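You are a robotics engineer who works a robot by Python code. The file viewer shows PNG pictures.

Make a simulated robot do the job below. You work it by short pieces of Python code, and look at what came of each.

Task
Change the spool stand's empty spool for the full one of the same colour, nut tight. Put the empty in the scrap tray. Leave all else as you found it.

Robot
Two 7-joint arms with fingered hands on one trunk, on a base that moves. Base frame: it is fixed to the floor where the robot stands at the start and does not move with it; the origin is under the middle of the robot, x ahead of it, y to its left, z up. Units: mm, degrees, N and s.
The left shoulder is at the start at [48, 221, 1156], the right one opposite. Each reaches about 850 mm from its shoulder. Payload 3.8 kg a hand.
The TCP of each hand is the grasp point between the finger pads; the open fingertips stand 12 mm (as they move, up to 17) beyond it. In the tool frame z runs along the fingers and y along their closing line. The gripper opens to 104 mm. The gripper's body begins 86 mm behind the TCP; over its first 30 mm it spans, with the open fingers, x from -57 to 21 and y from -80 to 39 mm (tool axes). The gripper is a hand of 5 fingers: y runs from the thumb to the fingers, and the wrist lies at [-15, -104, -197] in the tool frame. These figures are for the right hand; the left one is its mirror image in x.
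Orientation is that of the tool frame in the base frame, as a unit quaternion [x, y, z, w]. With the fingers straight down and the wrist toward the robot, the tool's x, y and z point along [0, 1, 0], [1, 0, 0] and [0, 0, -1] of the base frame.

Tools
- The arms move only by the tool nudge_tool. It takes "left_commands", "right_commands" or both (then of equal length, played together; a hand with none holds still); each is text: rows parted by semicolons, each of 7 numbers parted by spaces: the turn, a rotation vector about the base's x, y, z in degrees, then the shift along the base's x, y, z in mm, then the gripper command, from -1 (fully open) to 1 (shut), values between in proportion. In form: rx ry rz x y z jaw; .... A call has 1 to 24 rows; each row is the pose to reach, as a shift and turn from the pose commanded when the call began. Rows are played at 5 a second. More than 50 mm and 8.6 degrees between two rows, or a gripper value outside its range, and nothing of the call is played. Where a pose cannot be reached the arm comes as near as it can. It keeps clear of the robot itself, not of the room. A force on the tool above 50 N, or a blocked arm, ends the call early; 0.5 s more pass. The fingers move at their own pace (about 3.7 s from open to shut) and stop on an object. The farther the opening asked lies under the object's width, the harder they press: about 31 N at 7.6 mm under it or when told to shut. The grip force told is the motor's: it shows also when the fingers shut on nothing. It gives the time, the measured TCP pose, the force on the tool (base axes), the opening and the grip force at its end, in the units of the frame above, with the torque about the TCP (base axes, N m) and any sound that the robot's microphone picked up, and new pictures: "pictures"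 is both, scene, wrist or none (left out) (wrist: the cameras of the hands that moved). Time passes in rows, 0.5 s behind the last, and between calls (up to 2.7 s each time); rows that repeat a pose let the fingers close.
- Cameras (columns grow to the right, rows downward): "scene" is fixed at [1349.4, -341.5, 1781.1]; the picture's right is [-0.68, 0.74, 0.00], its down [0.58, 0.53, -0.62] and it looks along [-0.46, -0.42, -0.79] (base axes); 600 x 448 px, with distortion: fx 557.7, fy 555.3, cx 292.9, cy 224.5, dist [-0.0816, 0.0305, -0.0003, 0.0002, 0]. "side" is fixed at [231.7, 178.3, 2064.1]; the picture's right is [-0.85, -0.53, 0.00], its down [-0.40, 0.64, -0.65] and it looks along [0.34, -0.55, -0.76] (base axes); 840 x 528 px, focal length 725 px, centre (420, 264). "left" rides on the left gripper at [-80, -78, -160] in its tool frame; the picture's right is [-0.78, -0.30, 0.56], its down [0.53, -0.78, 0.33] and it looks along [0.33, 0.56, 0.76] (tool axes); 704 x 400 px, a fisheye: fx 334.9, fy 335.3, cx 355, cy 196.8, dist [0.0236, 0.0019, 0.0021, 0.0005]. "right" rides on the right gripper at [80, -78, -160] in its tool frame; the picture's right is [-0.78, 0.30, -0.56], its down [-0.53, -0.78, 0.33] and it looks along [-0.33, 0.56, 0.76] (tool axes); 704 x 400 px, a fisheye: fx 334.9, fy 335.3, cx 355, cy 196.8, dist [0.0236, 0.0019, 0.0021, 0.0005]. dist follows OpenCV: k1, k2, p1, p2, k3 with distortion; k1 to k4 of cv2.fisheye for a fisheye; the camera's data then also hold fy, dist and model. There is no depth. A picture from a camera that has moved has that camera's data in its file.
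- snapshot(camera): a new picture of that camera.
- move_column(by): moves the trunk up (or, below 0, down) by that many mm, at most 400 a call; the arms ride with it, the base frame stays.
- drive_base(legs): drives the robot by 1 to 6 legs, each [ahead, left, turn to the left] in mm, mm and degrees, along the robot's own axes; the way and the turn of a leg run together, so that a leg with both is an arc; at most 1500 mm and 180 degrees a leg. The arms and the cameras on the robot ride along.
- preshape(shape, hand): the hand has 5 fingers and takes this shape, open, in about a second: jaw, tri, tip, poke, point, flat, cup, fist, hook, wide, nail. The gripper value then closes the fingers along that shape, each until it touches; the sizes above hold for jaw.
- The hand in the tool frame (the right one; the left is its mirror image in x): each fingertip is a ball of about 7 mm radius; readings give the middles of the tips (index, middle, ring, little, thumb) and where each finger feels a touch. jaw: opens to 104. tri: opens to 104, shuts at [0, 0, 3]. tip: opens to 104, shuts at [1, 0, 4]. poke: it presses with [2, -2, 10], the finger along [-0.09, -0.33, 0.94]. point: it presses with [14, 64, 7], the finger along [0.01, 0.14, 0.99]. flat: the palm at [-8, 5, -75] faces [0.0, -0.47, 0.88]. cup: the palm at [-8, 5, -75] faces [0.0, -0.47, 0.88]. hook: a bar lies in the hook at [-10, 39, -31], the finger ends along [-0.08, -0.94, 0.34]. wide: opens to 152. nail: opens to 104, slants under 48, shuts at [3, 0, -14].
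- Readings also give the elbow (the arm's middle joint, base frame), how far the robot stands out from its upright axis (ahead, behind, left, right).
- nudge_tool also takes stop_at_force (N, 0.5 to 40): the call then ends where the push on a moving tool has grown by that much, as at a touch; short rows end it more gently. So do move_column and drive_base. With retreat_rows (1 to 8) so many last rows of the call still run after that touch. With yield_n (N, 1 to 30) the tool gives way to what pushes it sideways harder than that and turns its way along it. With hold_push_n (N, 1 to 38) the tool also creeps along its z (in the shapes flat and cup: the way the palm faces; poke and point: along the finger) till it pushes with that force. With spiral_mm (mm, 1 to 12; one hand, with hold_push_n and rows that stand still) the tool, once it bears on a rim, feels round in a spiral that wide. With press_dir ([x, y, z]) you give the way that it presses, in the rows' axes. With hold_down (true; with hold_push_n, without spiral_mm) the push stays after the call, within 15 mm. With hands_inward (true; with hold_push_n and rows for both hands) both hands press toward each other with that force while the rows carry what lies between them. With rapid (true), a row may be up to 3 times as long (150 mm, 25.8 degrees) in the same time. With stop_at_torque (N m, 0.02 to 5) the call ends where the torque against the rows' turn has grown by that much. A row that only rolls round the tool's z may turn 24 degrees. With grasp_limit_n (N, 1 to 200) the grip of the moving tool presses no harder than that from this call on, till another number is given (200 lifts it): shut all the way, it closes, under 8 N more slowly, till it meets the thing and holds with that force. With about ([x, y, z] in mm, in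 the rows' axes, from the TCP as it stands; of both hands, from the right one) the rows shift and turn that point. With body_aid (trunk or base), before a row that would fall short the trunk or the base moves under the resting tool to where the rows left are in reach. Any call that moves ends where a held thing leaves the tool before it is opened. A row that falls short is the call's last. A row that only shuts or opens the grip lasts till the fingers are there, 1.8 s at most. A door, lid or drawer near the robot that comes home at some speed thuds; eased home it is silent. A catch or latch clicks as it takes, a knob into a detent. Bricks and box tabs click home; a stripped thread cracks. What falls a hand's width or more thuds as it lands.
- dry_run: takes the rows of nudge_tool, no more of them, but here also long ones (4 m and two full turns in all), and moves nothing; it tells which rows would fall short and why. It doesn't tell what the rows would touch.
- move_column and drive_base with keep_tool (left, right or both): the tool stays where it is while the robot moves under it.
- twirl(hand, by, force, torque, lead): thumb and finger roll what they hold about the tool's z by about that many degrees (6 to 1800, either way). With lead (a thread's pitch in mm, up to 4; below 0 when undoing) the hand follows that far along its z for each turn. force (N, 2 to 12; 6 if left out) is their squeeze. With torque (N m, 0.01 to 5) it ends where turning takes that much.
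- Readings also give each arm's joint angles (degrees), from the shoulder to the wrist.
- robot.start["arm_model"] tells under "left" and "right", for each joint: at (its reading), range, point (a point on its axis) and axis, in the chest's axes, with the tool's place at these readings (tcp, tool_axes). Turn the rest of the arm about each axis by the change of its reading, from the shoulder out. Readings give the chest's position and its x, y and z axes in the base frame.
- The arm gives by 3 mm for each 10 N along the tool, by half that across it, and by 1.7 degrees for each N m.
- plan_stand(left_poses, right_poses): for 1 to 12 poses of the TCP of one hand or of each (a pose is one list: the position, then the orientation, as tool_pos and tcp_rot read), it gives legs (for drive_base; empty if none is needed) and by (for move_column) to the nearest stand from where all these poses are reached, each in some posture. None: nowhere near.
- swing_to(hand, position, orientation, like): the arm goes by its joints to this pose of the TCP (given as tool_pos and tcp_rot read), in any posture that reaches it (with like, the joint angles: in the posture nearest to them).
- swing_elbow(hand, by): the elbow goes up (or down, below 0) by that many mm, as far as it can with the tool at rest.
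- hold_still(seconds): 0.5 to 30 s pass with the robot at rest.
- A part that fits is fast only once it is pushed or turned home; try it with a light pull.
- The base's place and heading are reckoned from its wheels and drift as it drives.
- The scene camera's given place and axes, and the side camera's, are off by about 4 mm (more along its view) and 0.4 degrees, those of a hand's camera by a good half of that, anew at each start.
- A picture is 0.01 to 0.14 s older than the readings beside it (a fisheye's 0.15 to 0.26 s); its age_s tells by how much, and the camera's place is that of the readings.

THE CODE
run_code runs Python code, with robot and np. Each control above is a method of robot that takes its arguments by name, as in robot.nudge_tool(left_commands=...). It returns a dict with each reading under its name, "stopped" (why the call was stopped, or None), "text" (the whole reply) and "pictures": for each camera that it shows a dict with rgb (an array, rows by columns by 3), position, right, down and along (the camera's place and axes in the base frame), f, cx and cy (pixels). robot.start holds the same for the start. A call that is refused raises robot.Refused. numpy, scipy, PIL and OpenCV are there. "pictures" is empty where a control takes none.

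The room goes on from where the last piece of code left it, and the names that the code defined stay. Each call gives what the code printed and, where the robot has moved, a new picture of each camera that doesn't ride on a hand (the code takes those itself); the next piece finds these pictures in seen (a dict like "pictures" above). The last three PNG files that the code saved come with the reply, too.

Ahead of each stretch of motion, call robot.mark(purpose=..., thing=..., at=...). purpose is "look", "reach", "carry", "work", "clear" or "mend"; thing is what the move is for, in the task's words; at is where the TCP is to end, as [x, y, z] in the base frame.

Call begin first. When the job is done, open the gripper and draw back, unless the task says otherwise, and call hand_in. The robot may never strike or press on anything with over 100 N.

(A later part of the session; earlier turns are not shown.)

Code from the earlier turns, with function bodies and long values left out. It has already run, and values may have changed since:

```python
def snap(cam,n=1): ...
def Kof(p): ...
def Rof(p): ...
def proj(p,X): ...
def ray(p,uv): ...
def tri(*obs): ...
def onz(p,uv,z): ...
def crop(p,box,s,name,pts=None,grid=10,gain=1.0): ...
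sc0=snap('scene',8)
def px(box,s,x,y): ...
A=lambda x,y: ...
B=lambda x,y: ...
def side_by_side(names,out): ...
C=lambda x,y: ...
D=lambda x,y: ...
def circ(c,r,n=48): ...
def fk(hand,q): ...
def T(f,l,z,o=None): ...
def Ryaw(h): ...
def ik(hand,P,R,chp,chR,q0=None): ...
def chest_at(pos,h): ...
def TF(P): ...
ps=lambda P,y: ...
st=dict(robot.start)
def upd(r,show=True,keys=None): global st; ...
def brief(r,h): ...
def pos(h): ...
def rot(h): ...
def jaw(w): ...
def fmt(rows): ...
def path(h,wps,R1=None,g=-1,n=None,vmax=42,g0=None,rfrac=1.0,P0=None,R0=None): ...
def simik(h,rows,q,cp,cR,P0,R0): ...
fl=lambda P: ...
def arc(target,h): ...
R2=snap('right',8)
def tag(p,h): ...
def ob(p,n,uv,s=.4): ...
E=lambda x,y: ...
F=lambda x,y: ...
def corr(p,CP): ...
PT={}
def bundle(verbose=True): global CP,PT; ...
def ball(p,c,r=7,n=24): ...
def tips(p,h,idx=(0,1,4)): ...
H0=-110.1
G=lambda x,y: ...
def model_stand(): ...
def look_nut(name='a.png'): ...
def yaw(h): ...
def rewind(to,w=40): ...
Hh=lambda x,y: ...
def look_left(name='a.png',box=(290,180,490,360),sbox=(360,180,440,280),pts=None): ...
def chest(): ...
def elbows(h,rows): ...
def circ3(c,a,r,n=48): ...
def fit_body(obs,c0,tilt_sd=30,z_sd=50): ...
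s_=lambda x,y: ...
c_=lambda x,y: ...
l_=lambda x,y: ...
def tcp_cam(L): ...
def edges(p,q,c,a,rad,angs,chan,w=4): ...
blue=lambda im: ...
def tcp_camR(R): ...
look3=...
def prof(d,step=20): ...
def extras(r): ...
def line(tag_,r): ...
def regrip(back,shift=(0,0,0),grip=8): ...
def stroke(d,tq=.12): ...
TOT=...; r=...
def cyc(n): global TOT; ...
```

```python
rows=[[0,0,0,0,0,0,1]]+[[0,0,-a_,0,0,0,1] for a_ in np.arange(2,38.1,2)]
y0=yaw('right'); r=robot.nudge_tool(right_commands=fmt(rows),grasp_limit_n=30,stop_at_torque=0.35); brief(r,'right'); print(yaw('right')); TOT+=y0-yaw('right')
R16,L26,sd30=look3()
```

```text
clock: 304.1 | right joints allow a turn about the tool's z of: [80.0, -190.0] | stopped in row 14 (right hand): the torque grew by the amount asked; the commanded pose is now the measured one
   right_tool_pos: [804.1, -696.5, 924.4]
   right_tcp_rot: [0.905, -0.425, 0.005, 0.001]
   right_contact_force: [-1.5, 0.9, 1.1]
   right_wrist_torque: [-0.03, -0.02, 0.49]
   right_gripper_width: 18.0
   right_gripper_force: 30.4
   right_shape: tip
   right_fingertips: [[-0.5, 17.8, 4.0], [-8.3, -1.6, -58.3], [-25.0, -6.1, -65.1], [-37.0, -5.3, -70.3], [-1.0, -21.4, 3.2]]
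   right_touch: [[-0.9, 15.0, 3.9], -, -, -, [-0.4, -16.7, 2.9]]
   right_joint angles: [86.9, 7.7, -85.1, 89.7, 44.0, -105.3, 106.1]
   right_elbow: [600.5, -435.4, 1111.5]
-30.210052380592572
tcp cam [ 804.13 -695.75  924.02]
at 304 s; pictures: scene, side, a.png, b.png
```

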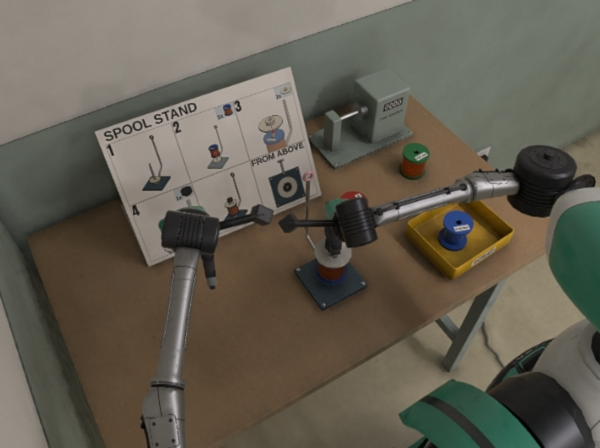

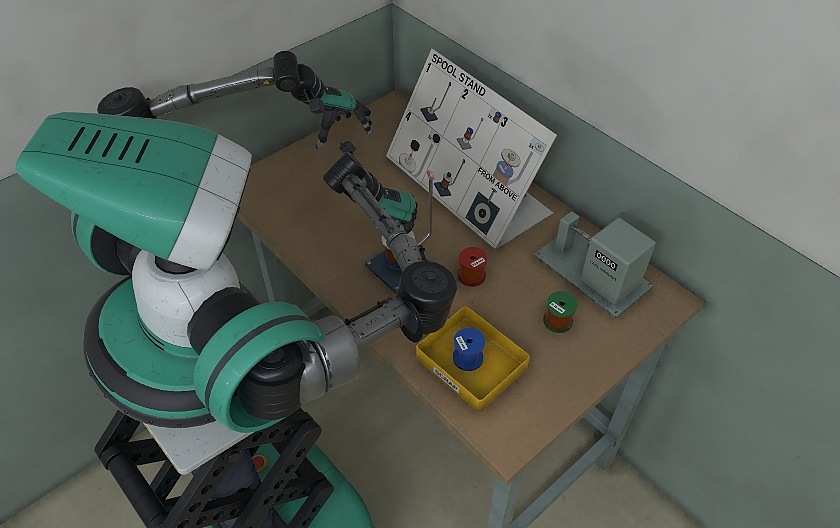

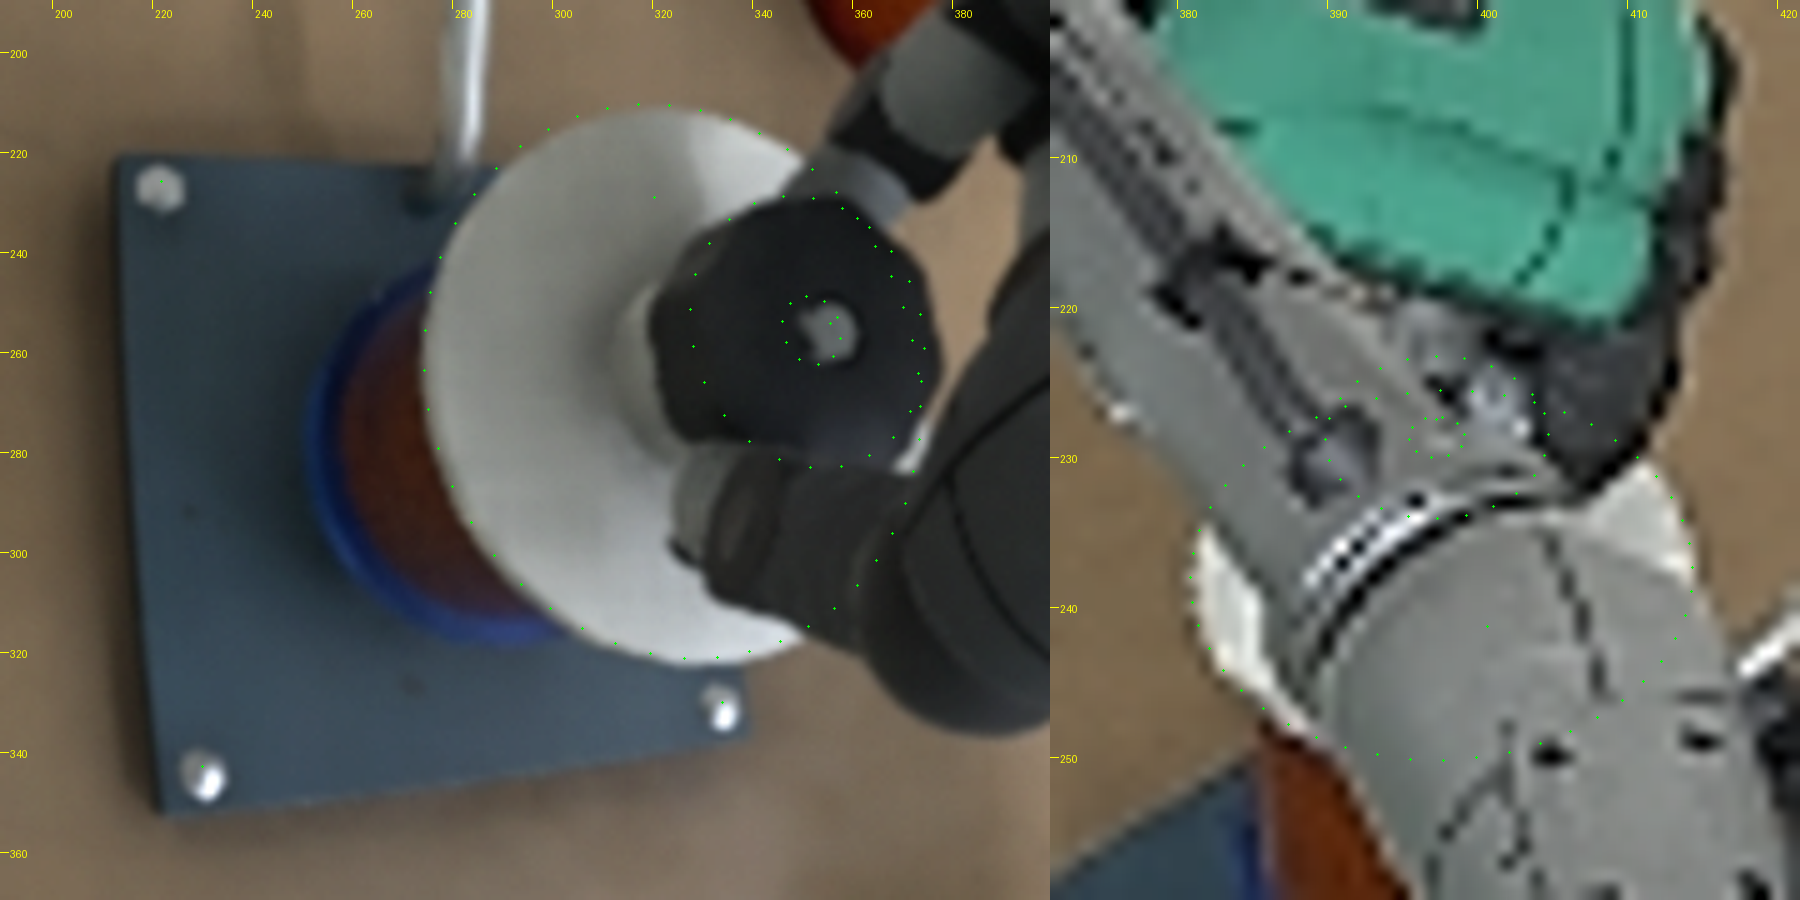

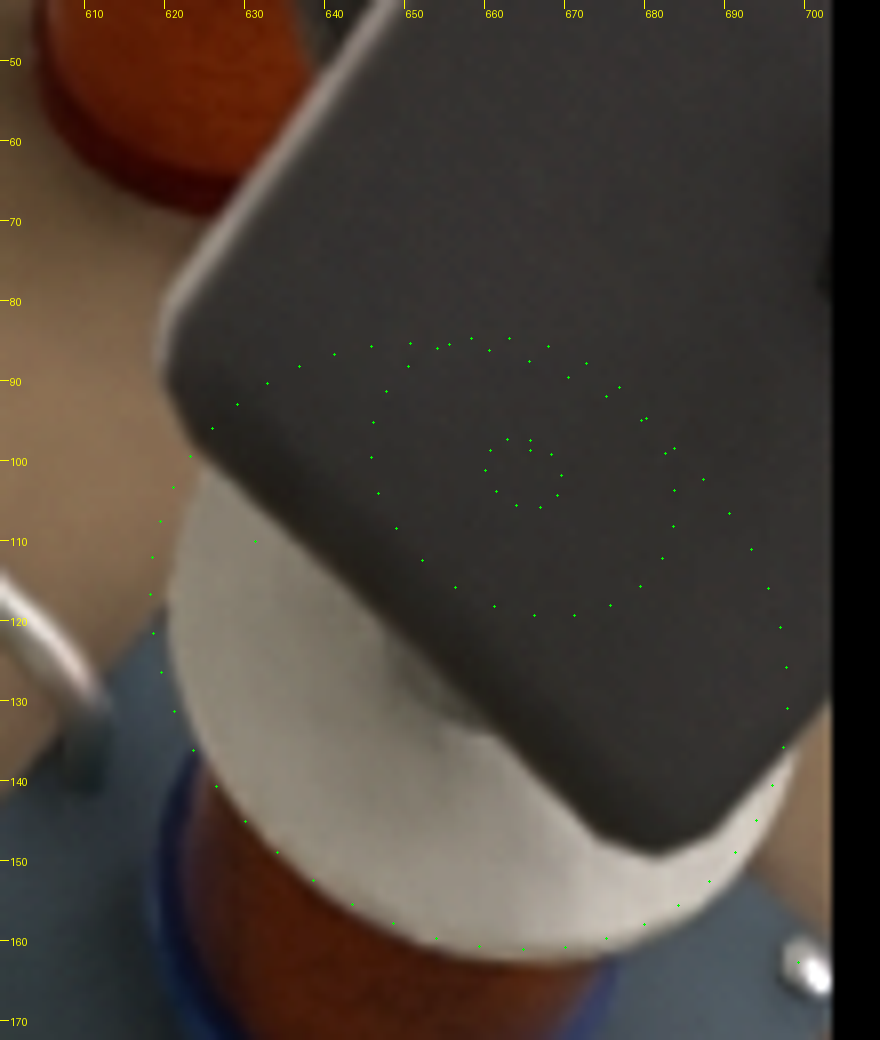

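```python
rows=[[0,0,-a_,0,0,0,1] for a_ in np.arange(1.5,22.6,1.5)]
y0=yaw('right'); r=robot.nudge_tool(right_commands=fmt(rows),stop_at_torque=0.25); brief(r,'right'); print(yaw('right')); TOT+=y0-yaw('right')
R17,L27,sd31=look3()
```

```text
clock: 308.5 | right joints allow a turn about the tool's z of: [50.0, -210.0]
   right_tool_pos: [804.5, -698.0, 925.2]
   right_tcp_rot: [0.808, -0.589, 0.002, 0.003]
   right_contact_force: [-0.6, -3.1, 1.5]
   right_wrist_torque: [-0.04, 0.02, 0.72]
   right_gripper_width: 17.4
   right_gripper_force: 29.8
   right_shape: tip
   right_fingertips: [[1.5, 17.5, 4.2], [-8.3, -1.6, -58.3], [-25.0, -6.1, -65.1], [-37.0, -5.3, -70.3], [-4.8, -20.9, 2.9]]
   right_touch: [[-1.1, 14.6, 3.9], -, -, -, [-3.7, -16.8, 3.5]]
   right_joint angles: [98.0, -0.6, -97.2, 77.4, 63.3, -106.7, 128.0]
   right_elbow: [637.7, -451.2, 1161.8]
-52.08161769927301
tcp cam [ 803.72 -697.    924.15]
at 309 s; pictures: scene, side, a.png, b.png
```

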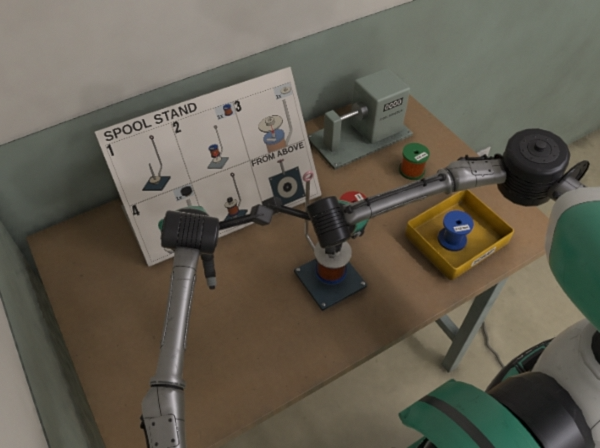

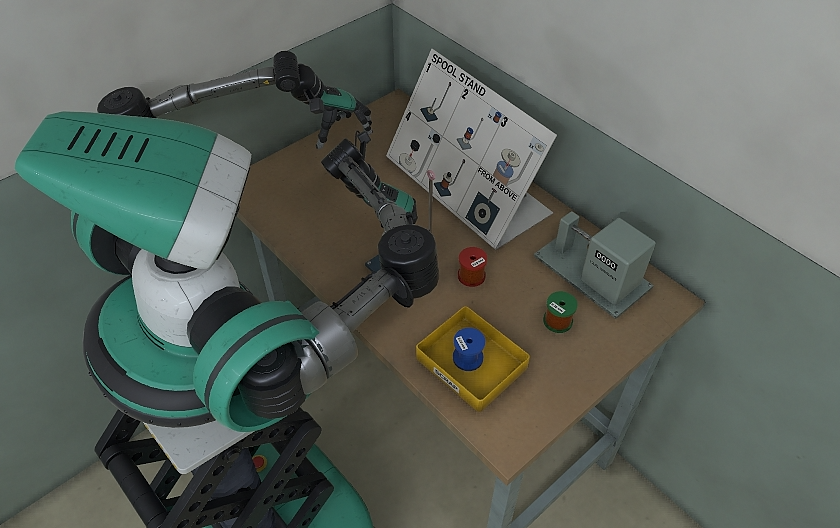

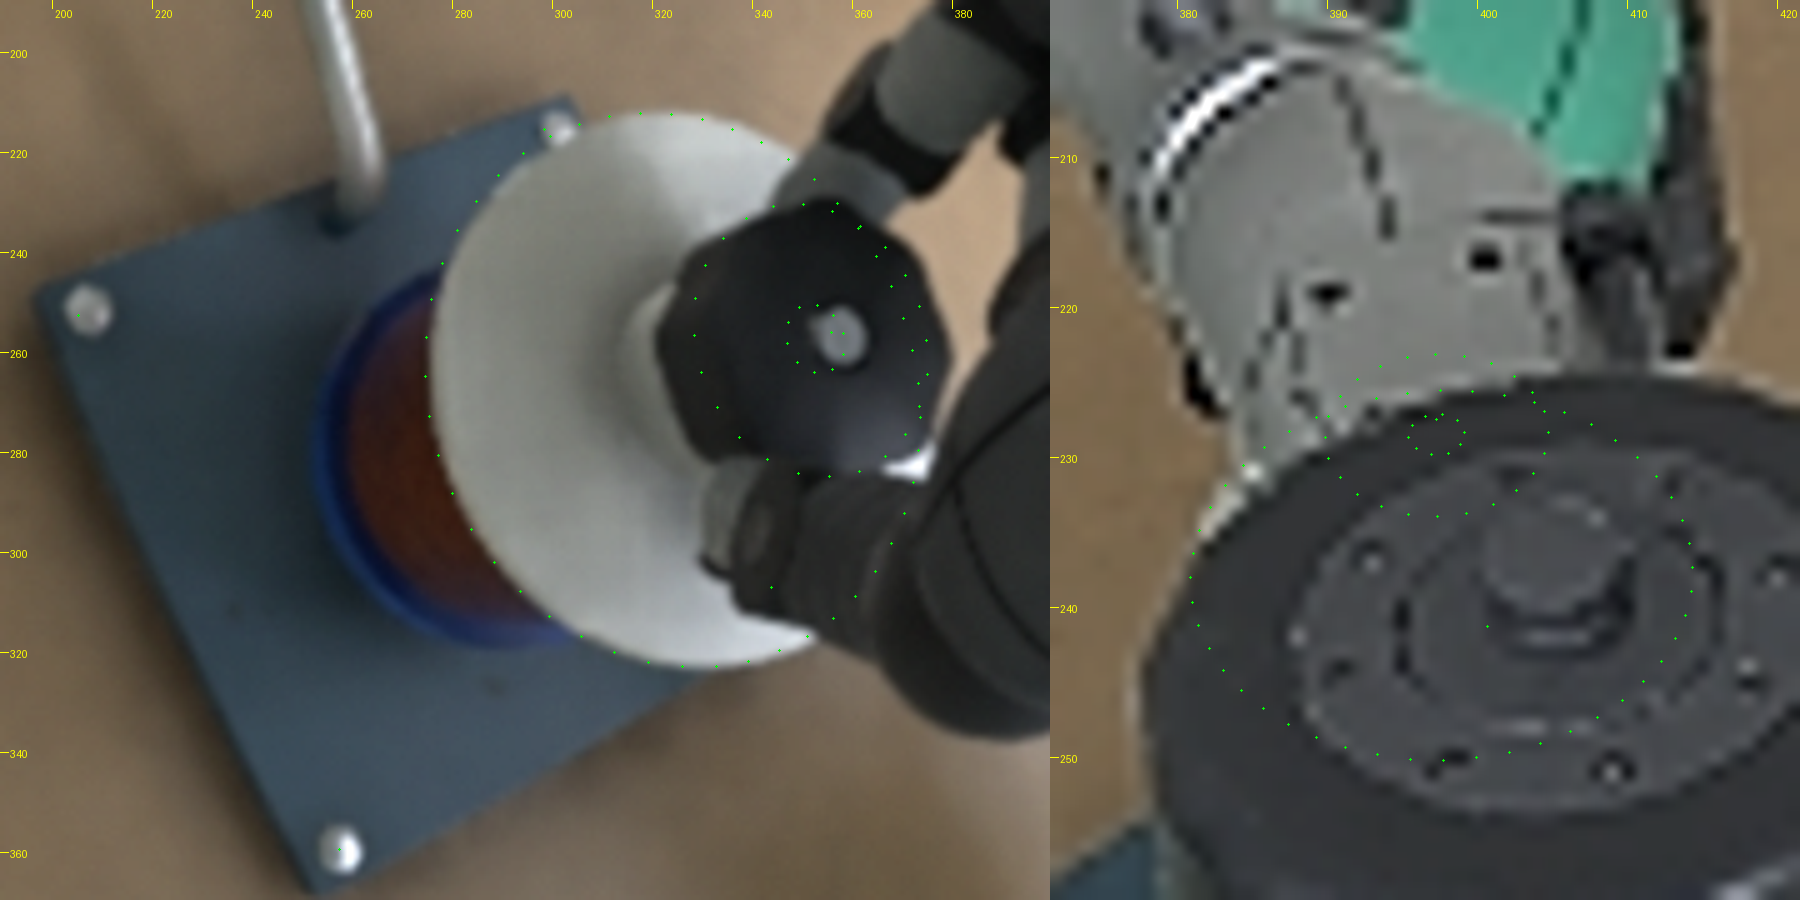

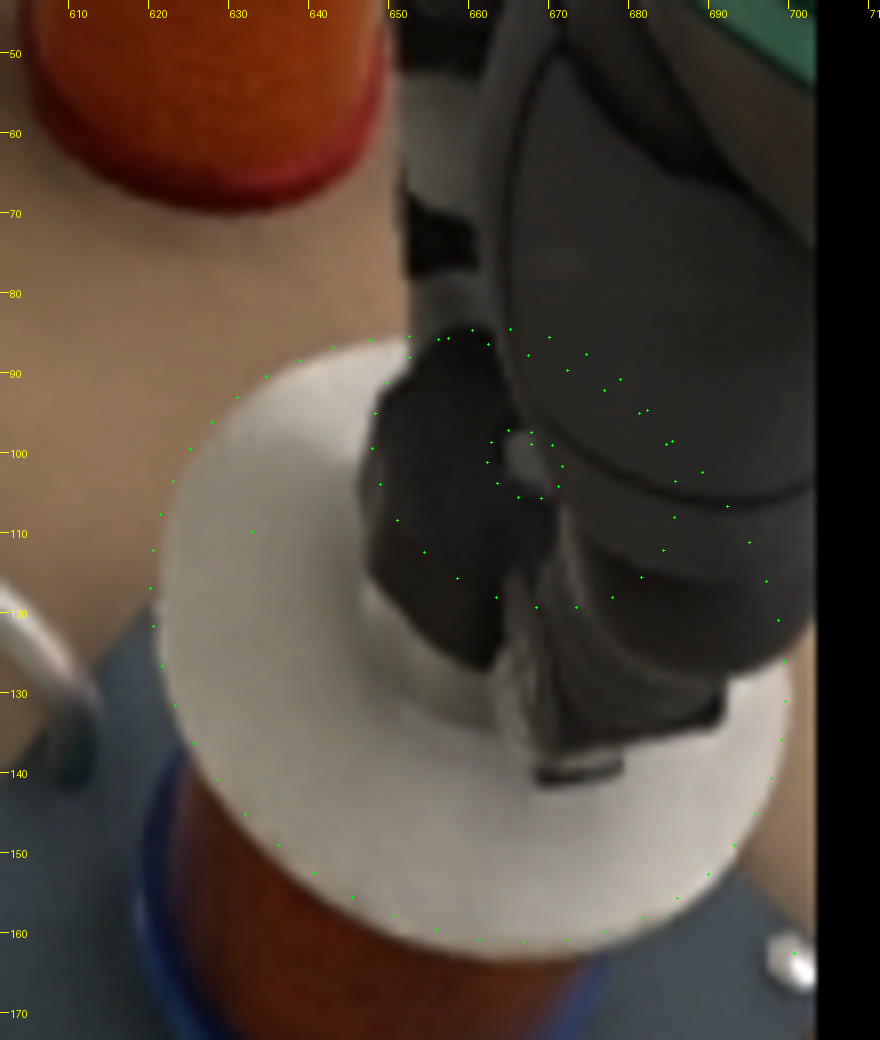

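```python
P0=pos('right'); END=T(-70,-200,1040)
rows=path('right',[P0+[0,0,40],T(-25,-50,1005),END],Ryaw(H0+15),g=jaw(56),n=14); rows[6:,6]=-1
rows=np.vstack([[0,0,0,0,0,0,jaw(48)],rows])
d=robot.dry_run(right_commands=fmt(rows))['text']; print(d)
if 'every row' in d:
    robot.mark(purpose='clear',thing='nut',at=fl(END))
    r=upd(robot.nudge_tool(right_commands=fmt(rows)))
    R18=tag(snap('right',8),'right'); scE=snap('scene',8); sdE=snap('side',8)
    u=proj(corr(R18,CP),PT['tip'])[0].astype(int)
    crop(R2,(96,56,216,186),7,'a.png',gain=2); crop(R18,(u[0]-60,u[1]-30,u[0]+60,u[1]+100),7,'b.png',gain=2); side_by_side(['a.png','b.png'],'a.png')
    crop(sc0,(270,60,530,320),3.4,'b.png',gain=1.4,grid=50); crop(scE,(270,60,530,320),3.4,'c.png',gain=1.4,grid=50); side_by_side(['b.png','c.png'],'b.png')
```

```text
every row is in reach
right fingertips at the last pose, as now bent (base frame): [[639.0, -579.0, 1036.0], [632.0, -558.0, 1098.0], [616.0, -553.0, 1105.0], [604.0, -551.0, 1110.0], [637.0, -539.0, 1037.0]]
clock: 313.0
left_tool_pos: [1013.9, -821.2, 1007.9]
left_tcp_rot: [0.961, -0.275, 0.0, -0.003]
left_contact_force: [0.5, -0.5, 0.1]
left_wrist_torque: [0.02, 0.0, 0.0]
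left_gripper_width: 100.4
left_gripper_force: 0.0
left_shape: tri
left_fingertips: [[-7.8, 59.1, 3.1], [9.0, 58.5, 4.2], [24.3, -6.6, -56.0], [36.4, -8.6, -61.7], [0.3, -60.0, 2.1]]
left_joint angles: [87.0, 68.8, -69.9, 103.9, -105.1, 67.0, -156.5]
left_elbow: [1321.1, -529.2, 1146.5]
right_tool_pos: [639.3, -559.0, 1040.2]
right_tcp_rot: [0.998, -0.056, 0.002, 0.001]
right_contact_force: [-0.3, -0.6, -0.1]
right_wrist_torque: [-0.01, 0.03, -0.03]
right_gripper_width: 93.0
right_gripper_force: 0.0
right_shape: tip
right_fingertips: [[0.4, 58.1, 2.4], [-8.9, -4.0, -47.6], [-24.6, -6.7, -54.9], [-37.1, -7.5, -61.8], [-0.4, -58.8, 1.9]]
right_joint angles: [107.5, 66.4, -85.1, 132.4, 72.8, -75.6, 55.6]
right_elbow: [416.9, -216.1, 1186.6]
right joints allow a turn about the tool's z of: [140.0, -210.0]
trunk travel left (down, up): [-236.0, 220.0]
robot x, y, heading: [926.9, -199.6, -109.8]
stands out: [637.0, 376.0, 554.0, 541.0]
chest position: [925.8, -205.4, 1163.1]
chest axes: [[-0.3334, -0.934, -0.1286], [0.9418, -0.3362, -0.0001], [-0.0432, -0.1211, 0.9917]]
at 324 s; pictures: scene, side, a.png, b.png
```

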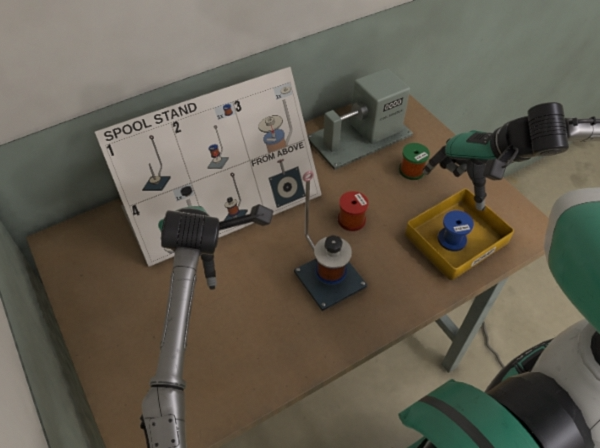

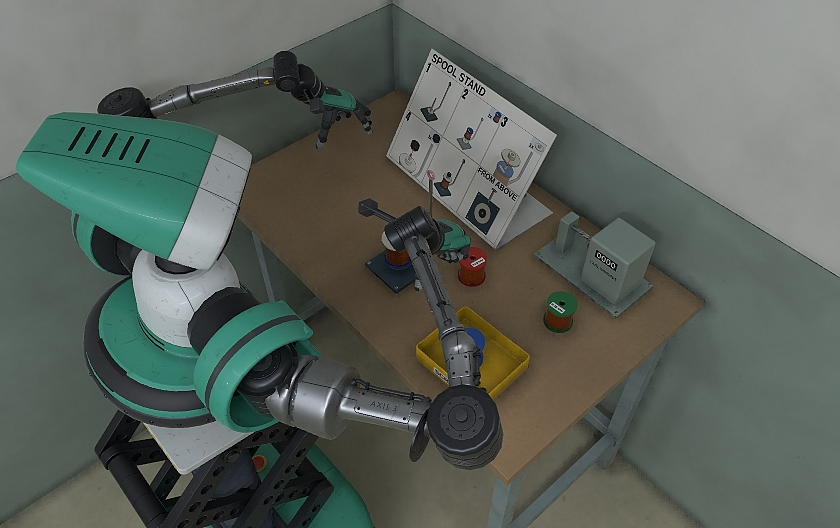

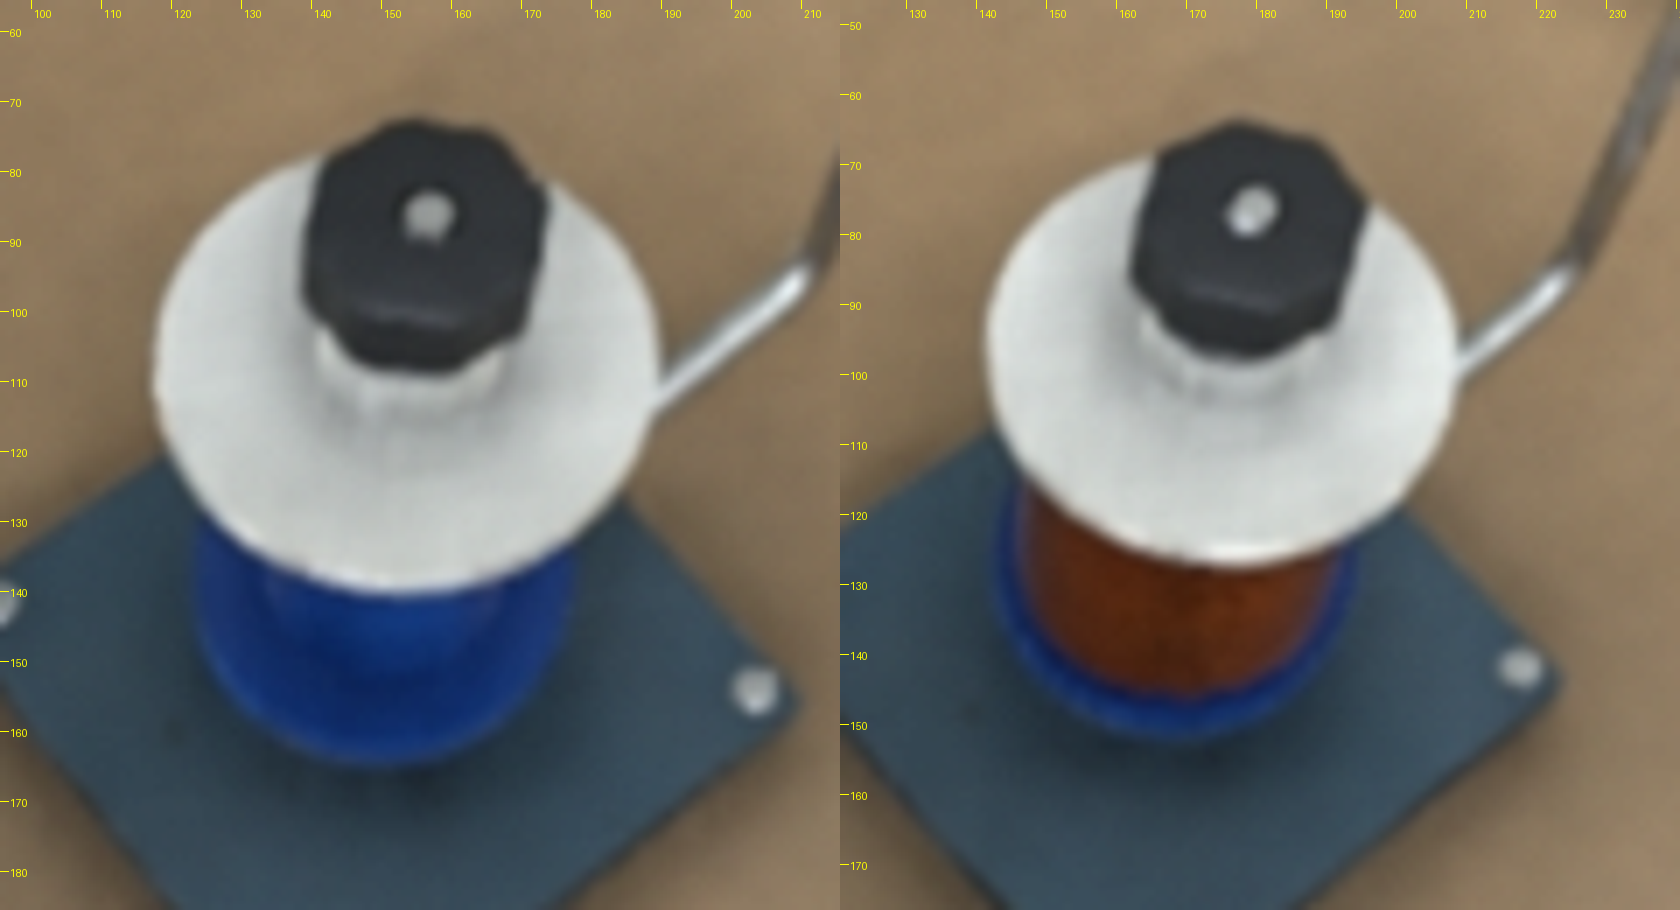

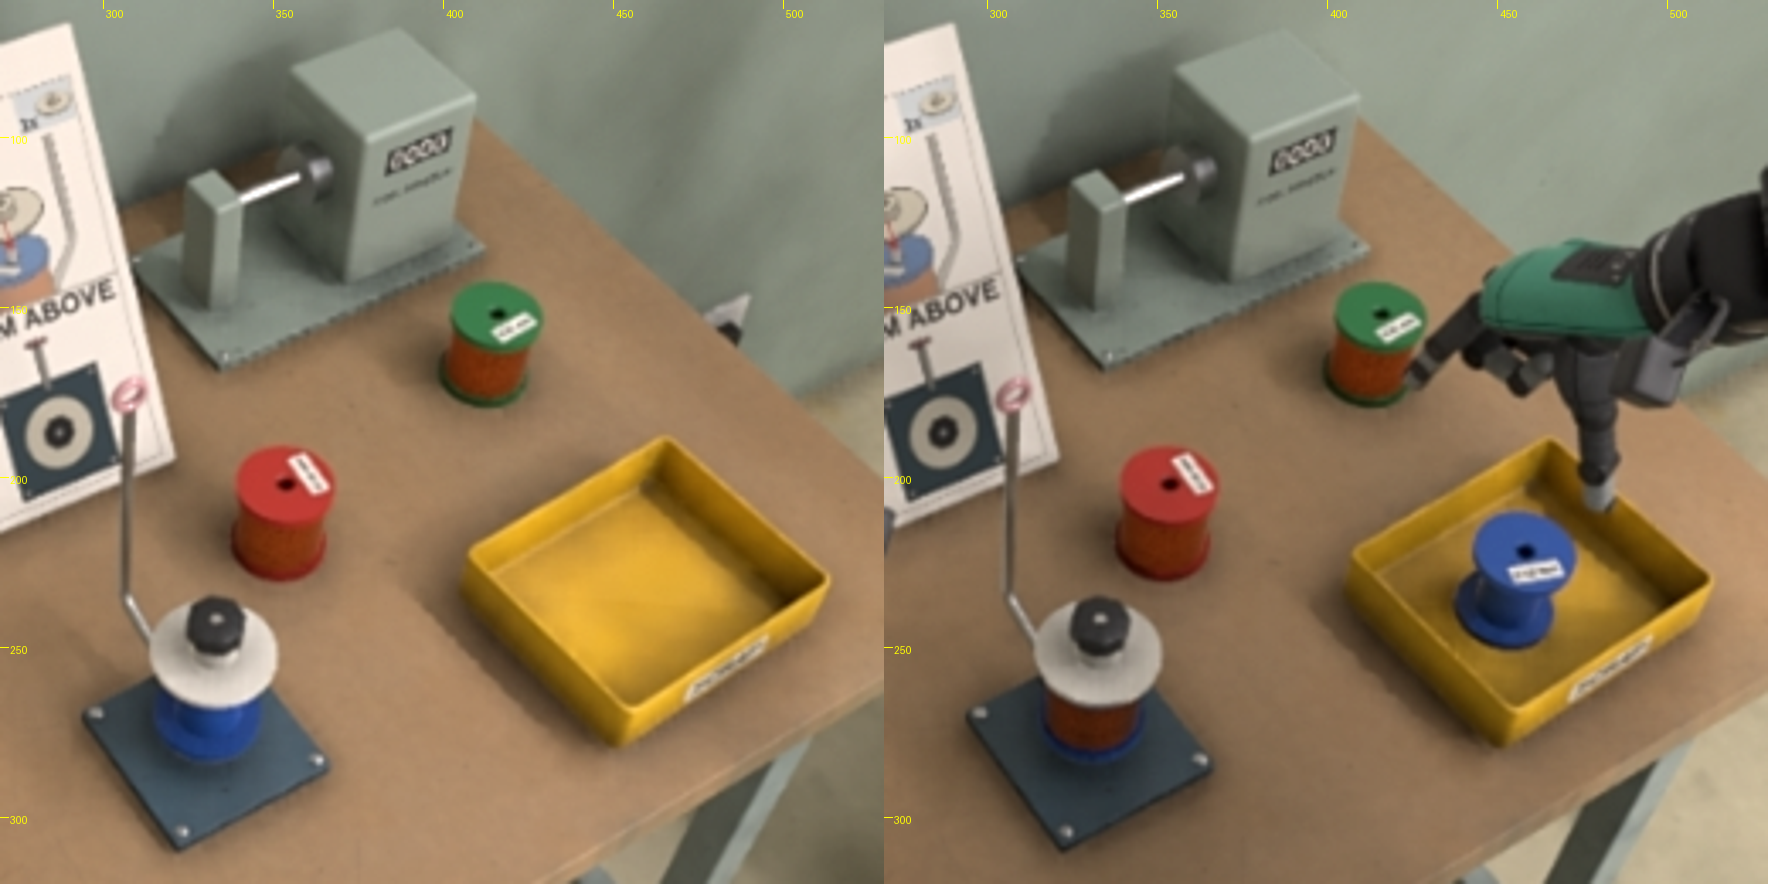

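Request:
hand_in()

```text
Handed in.
```

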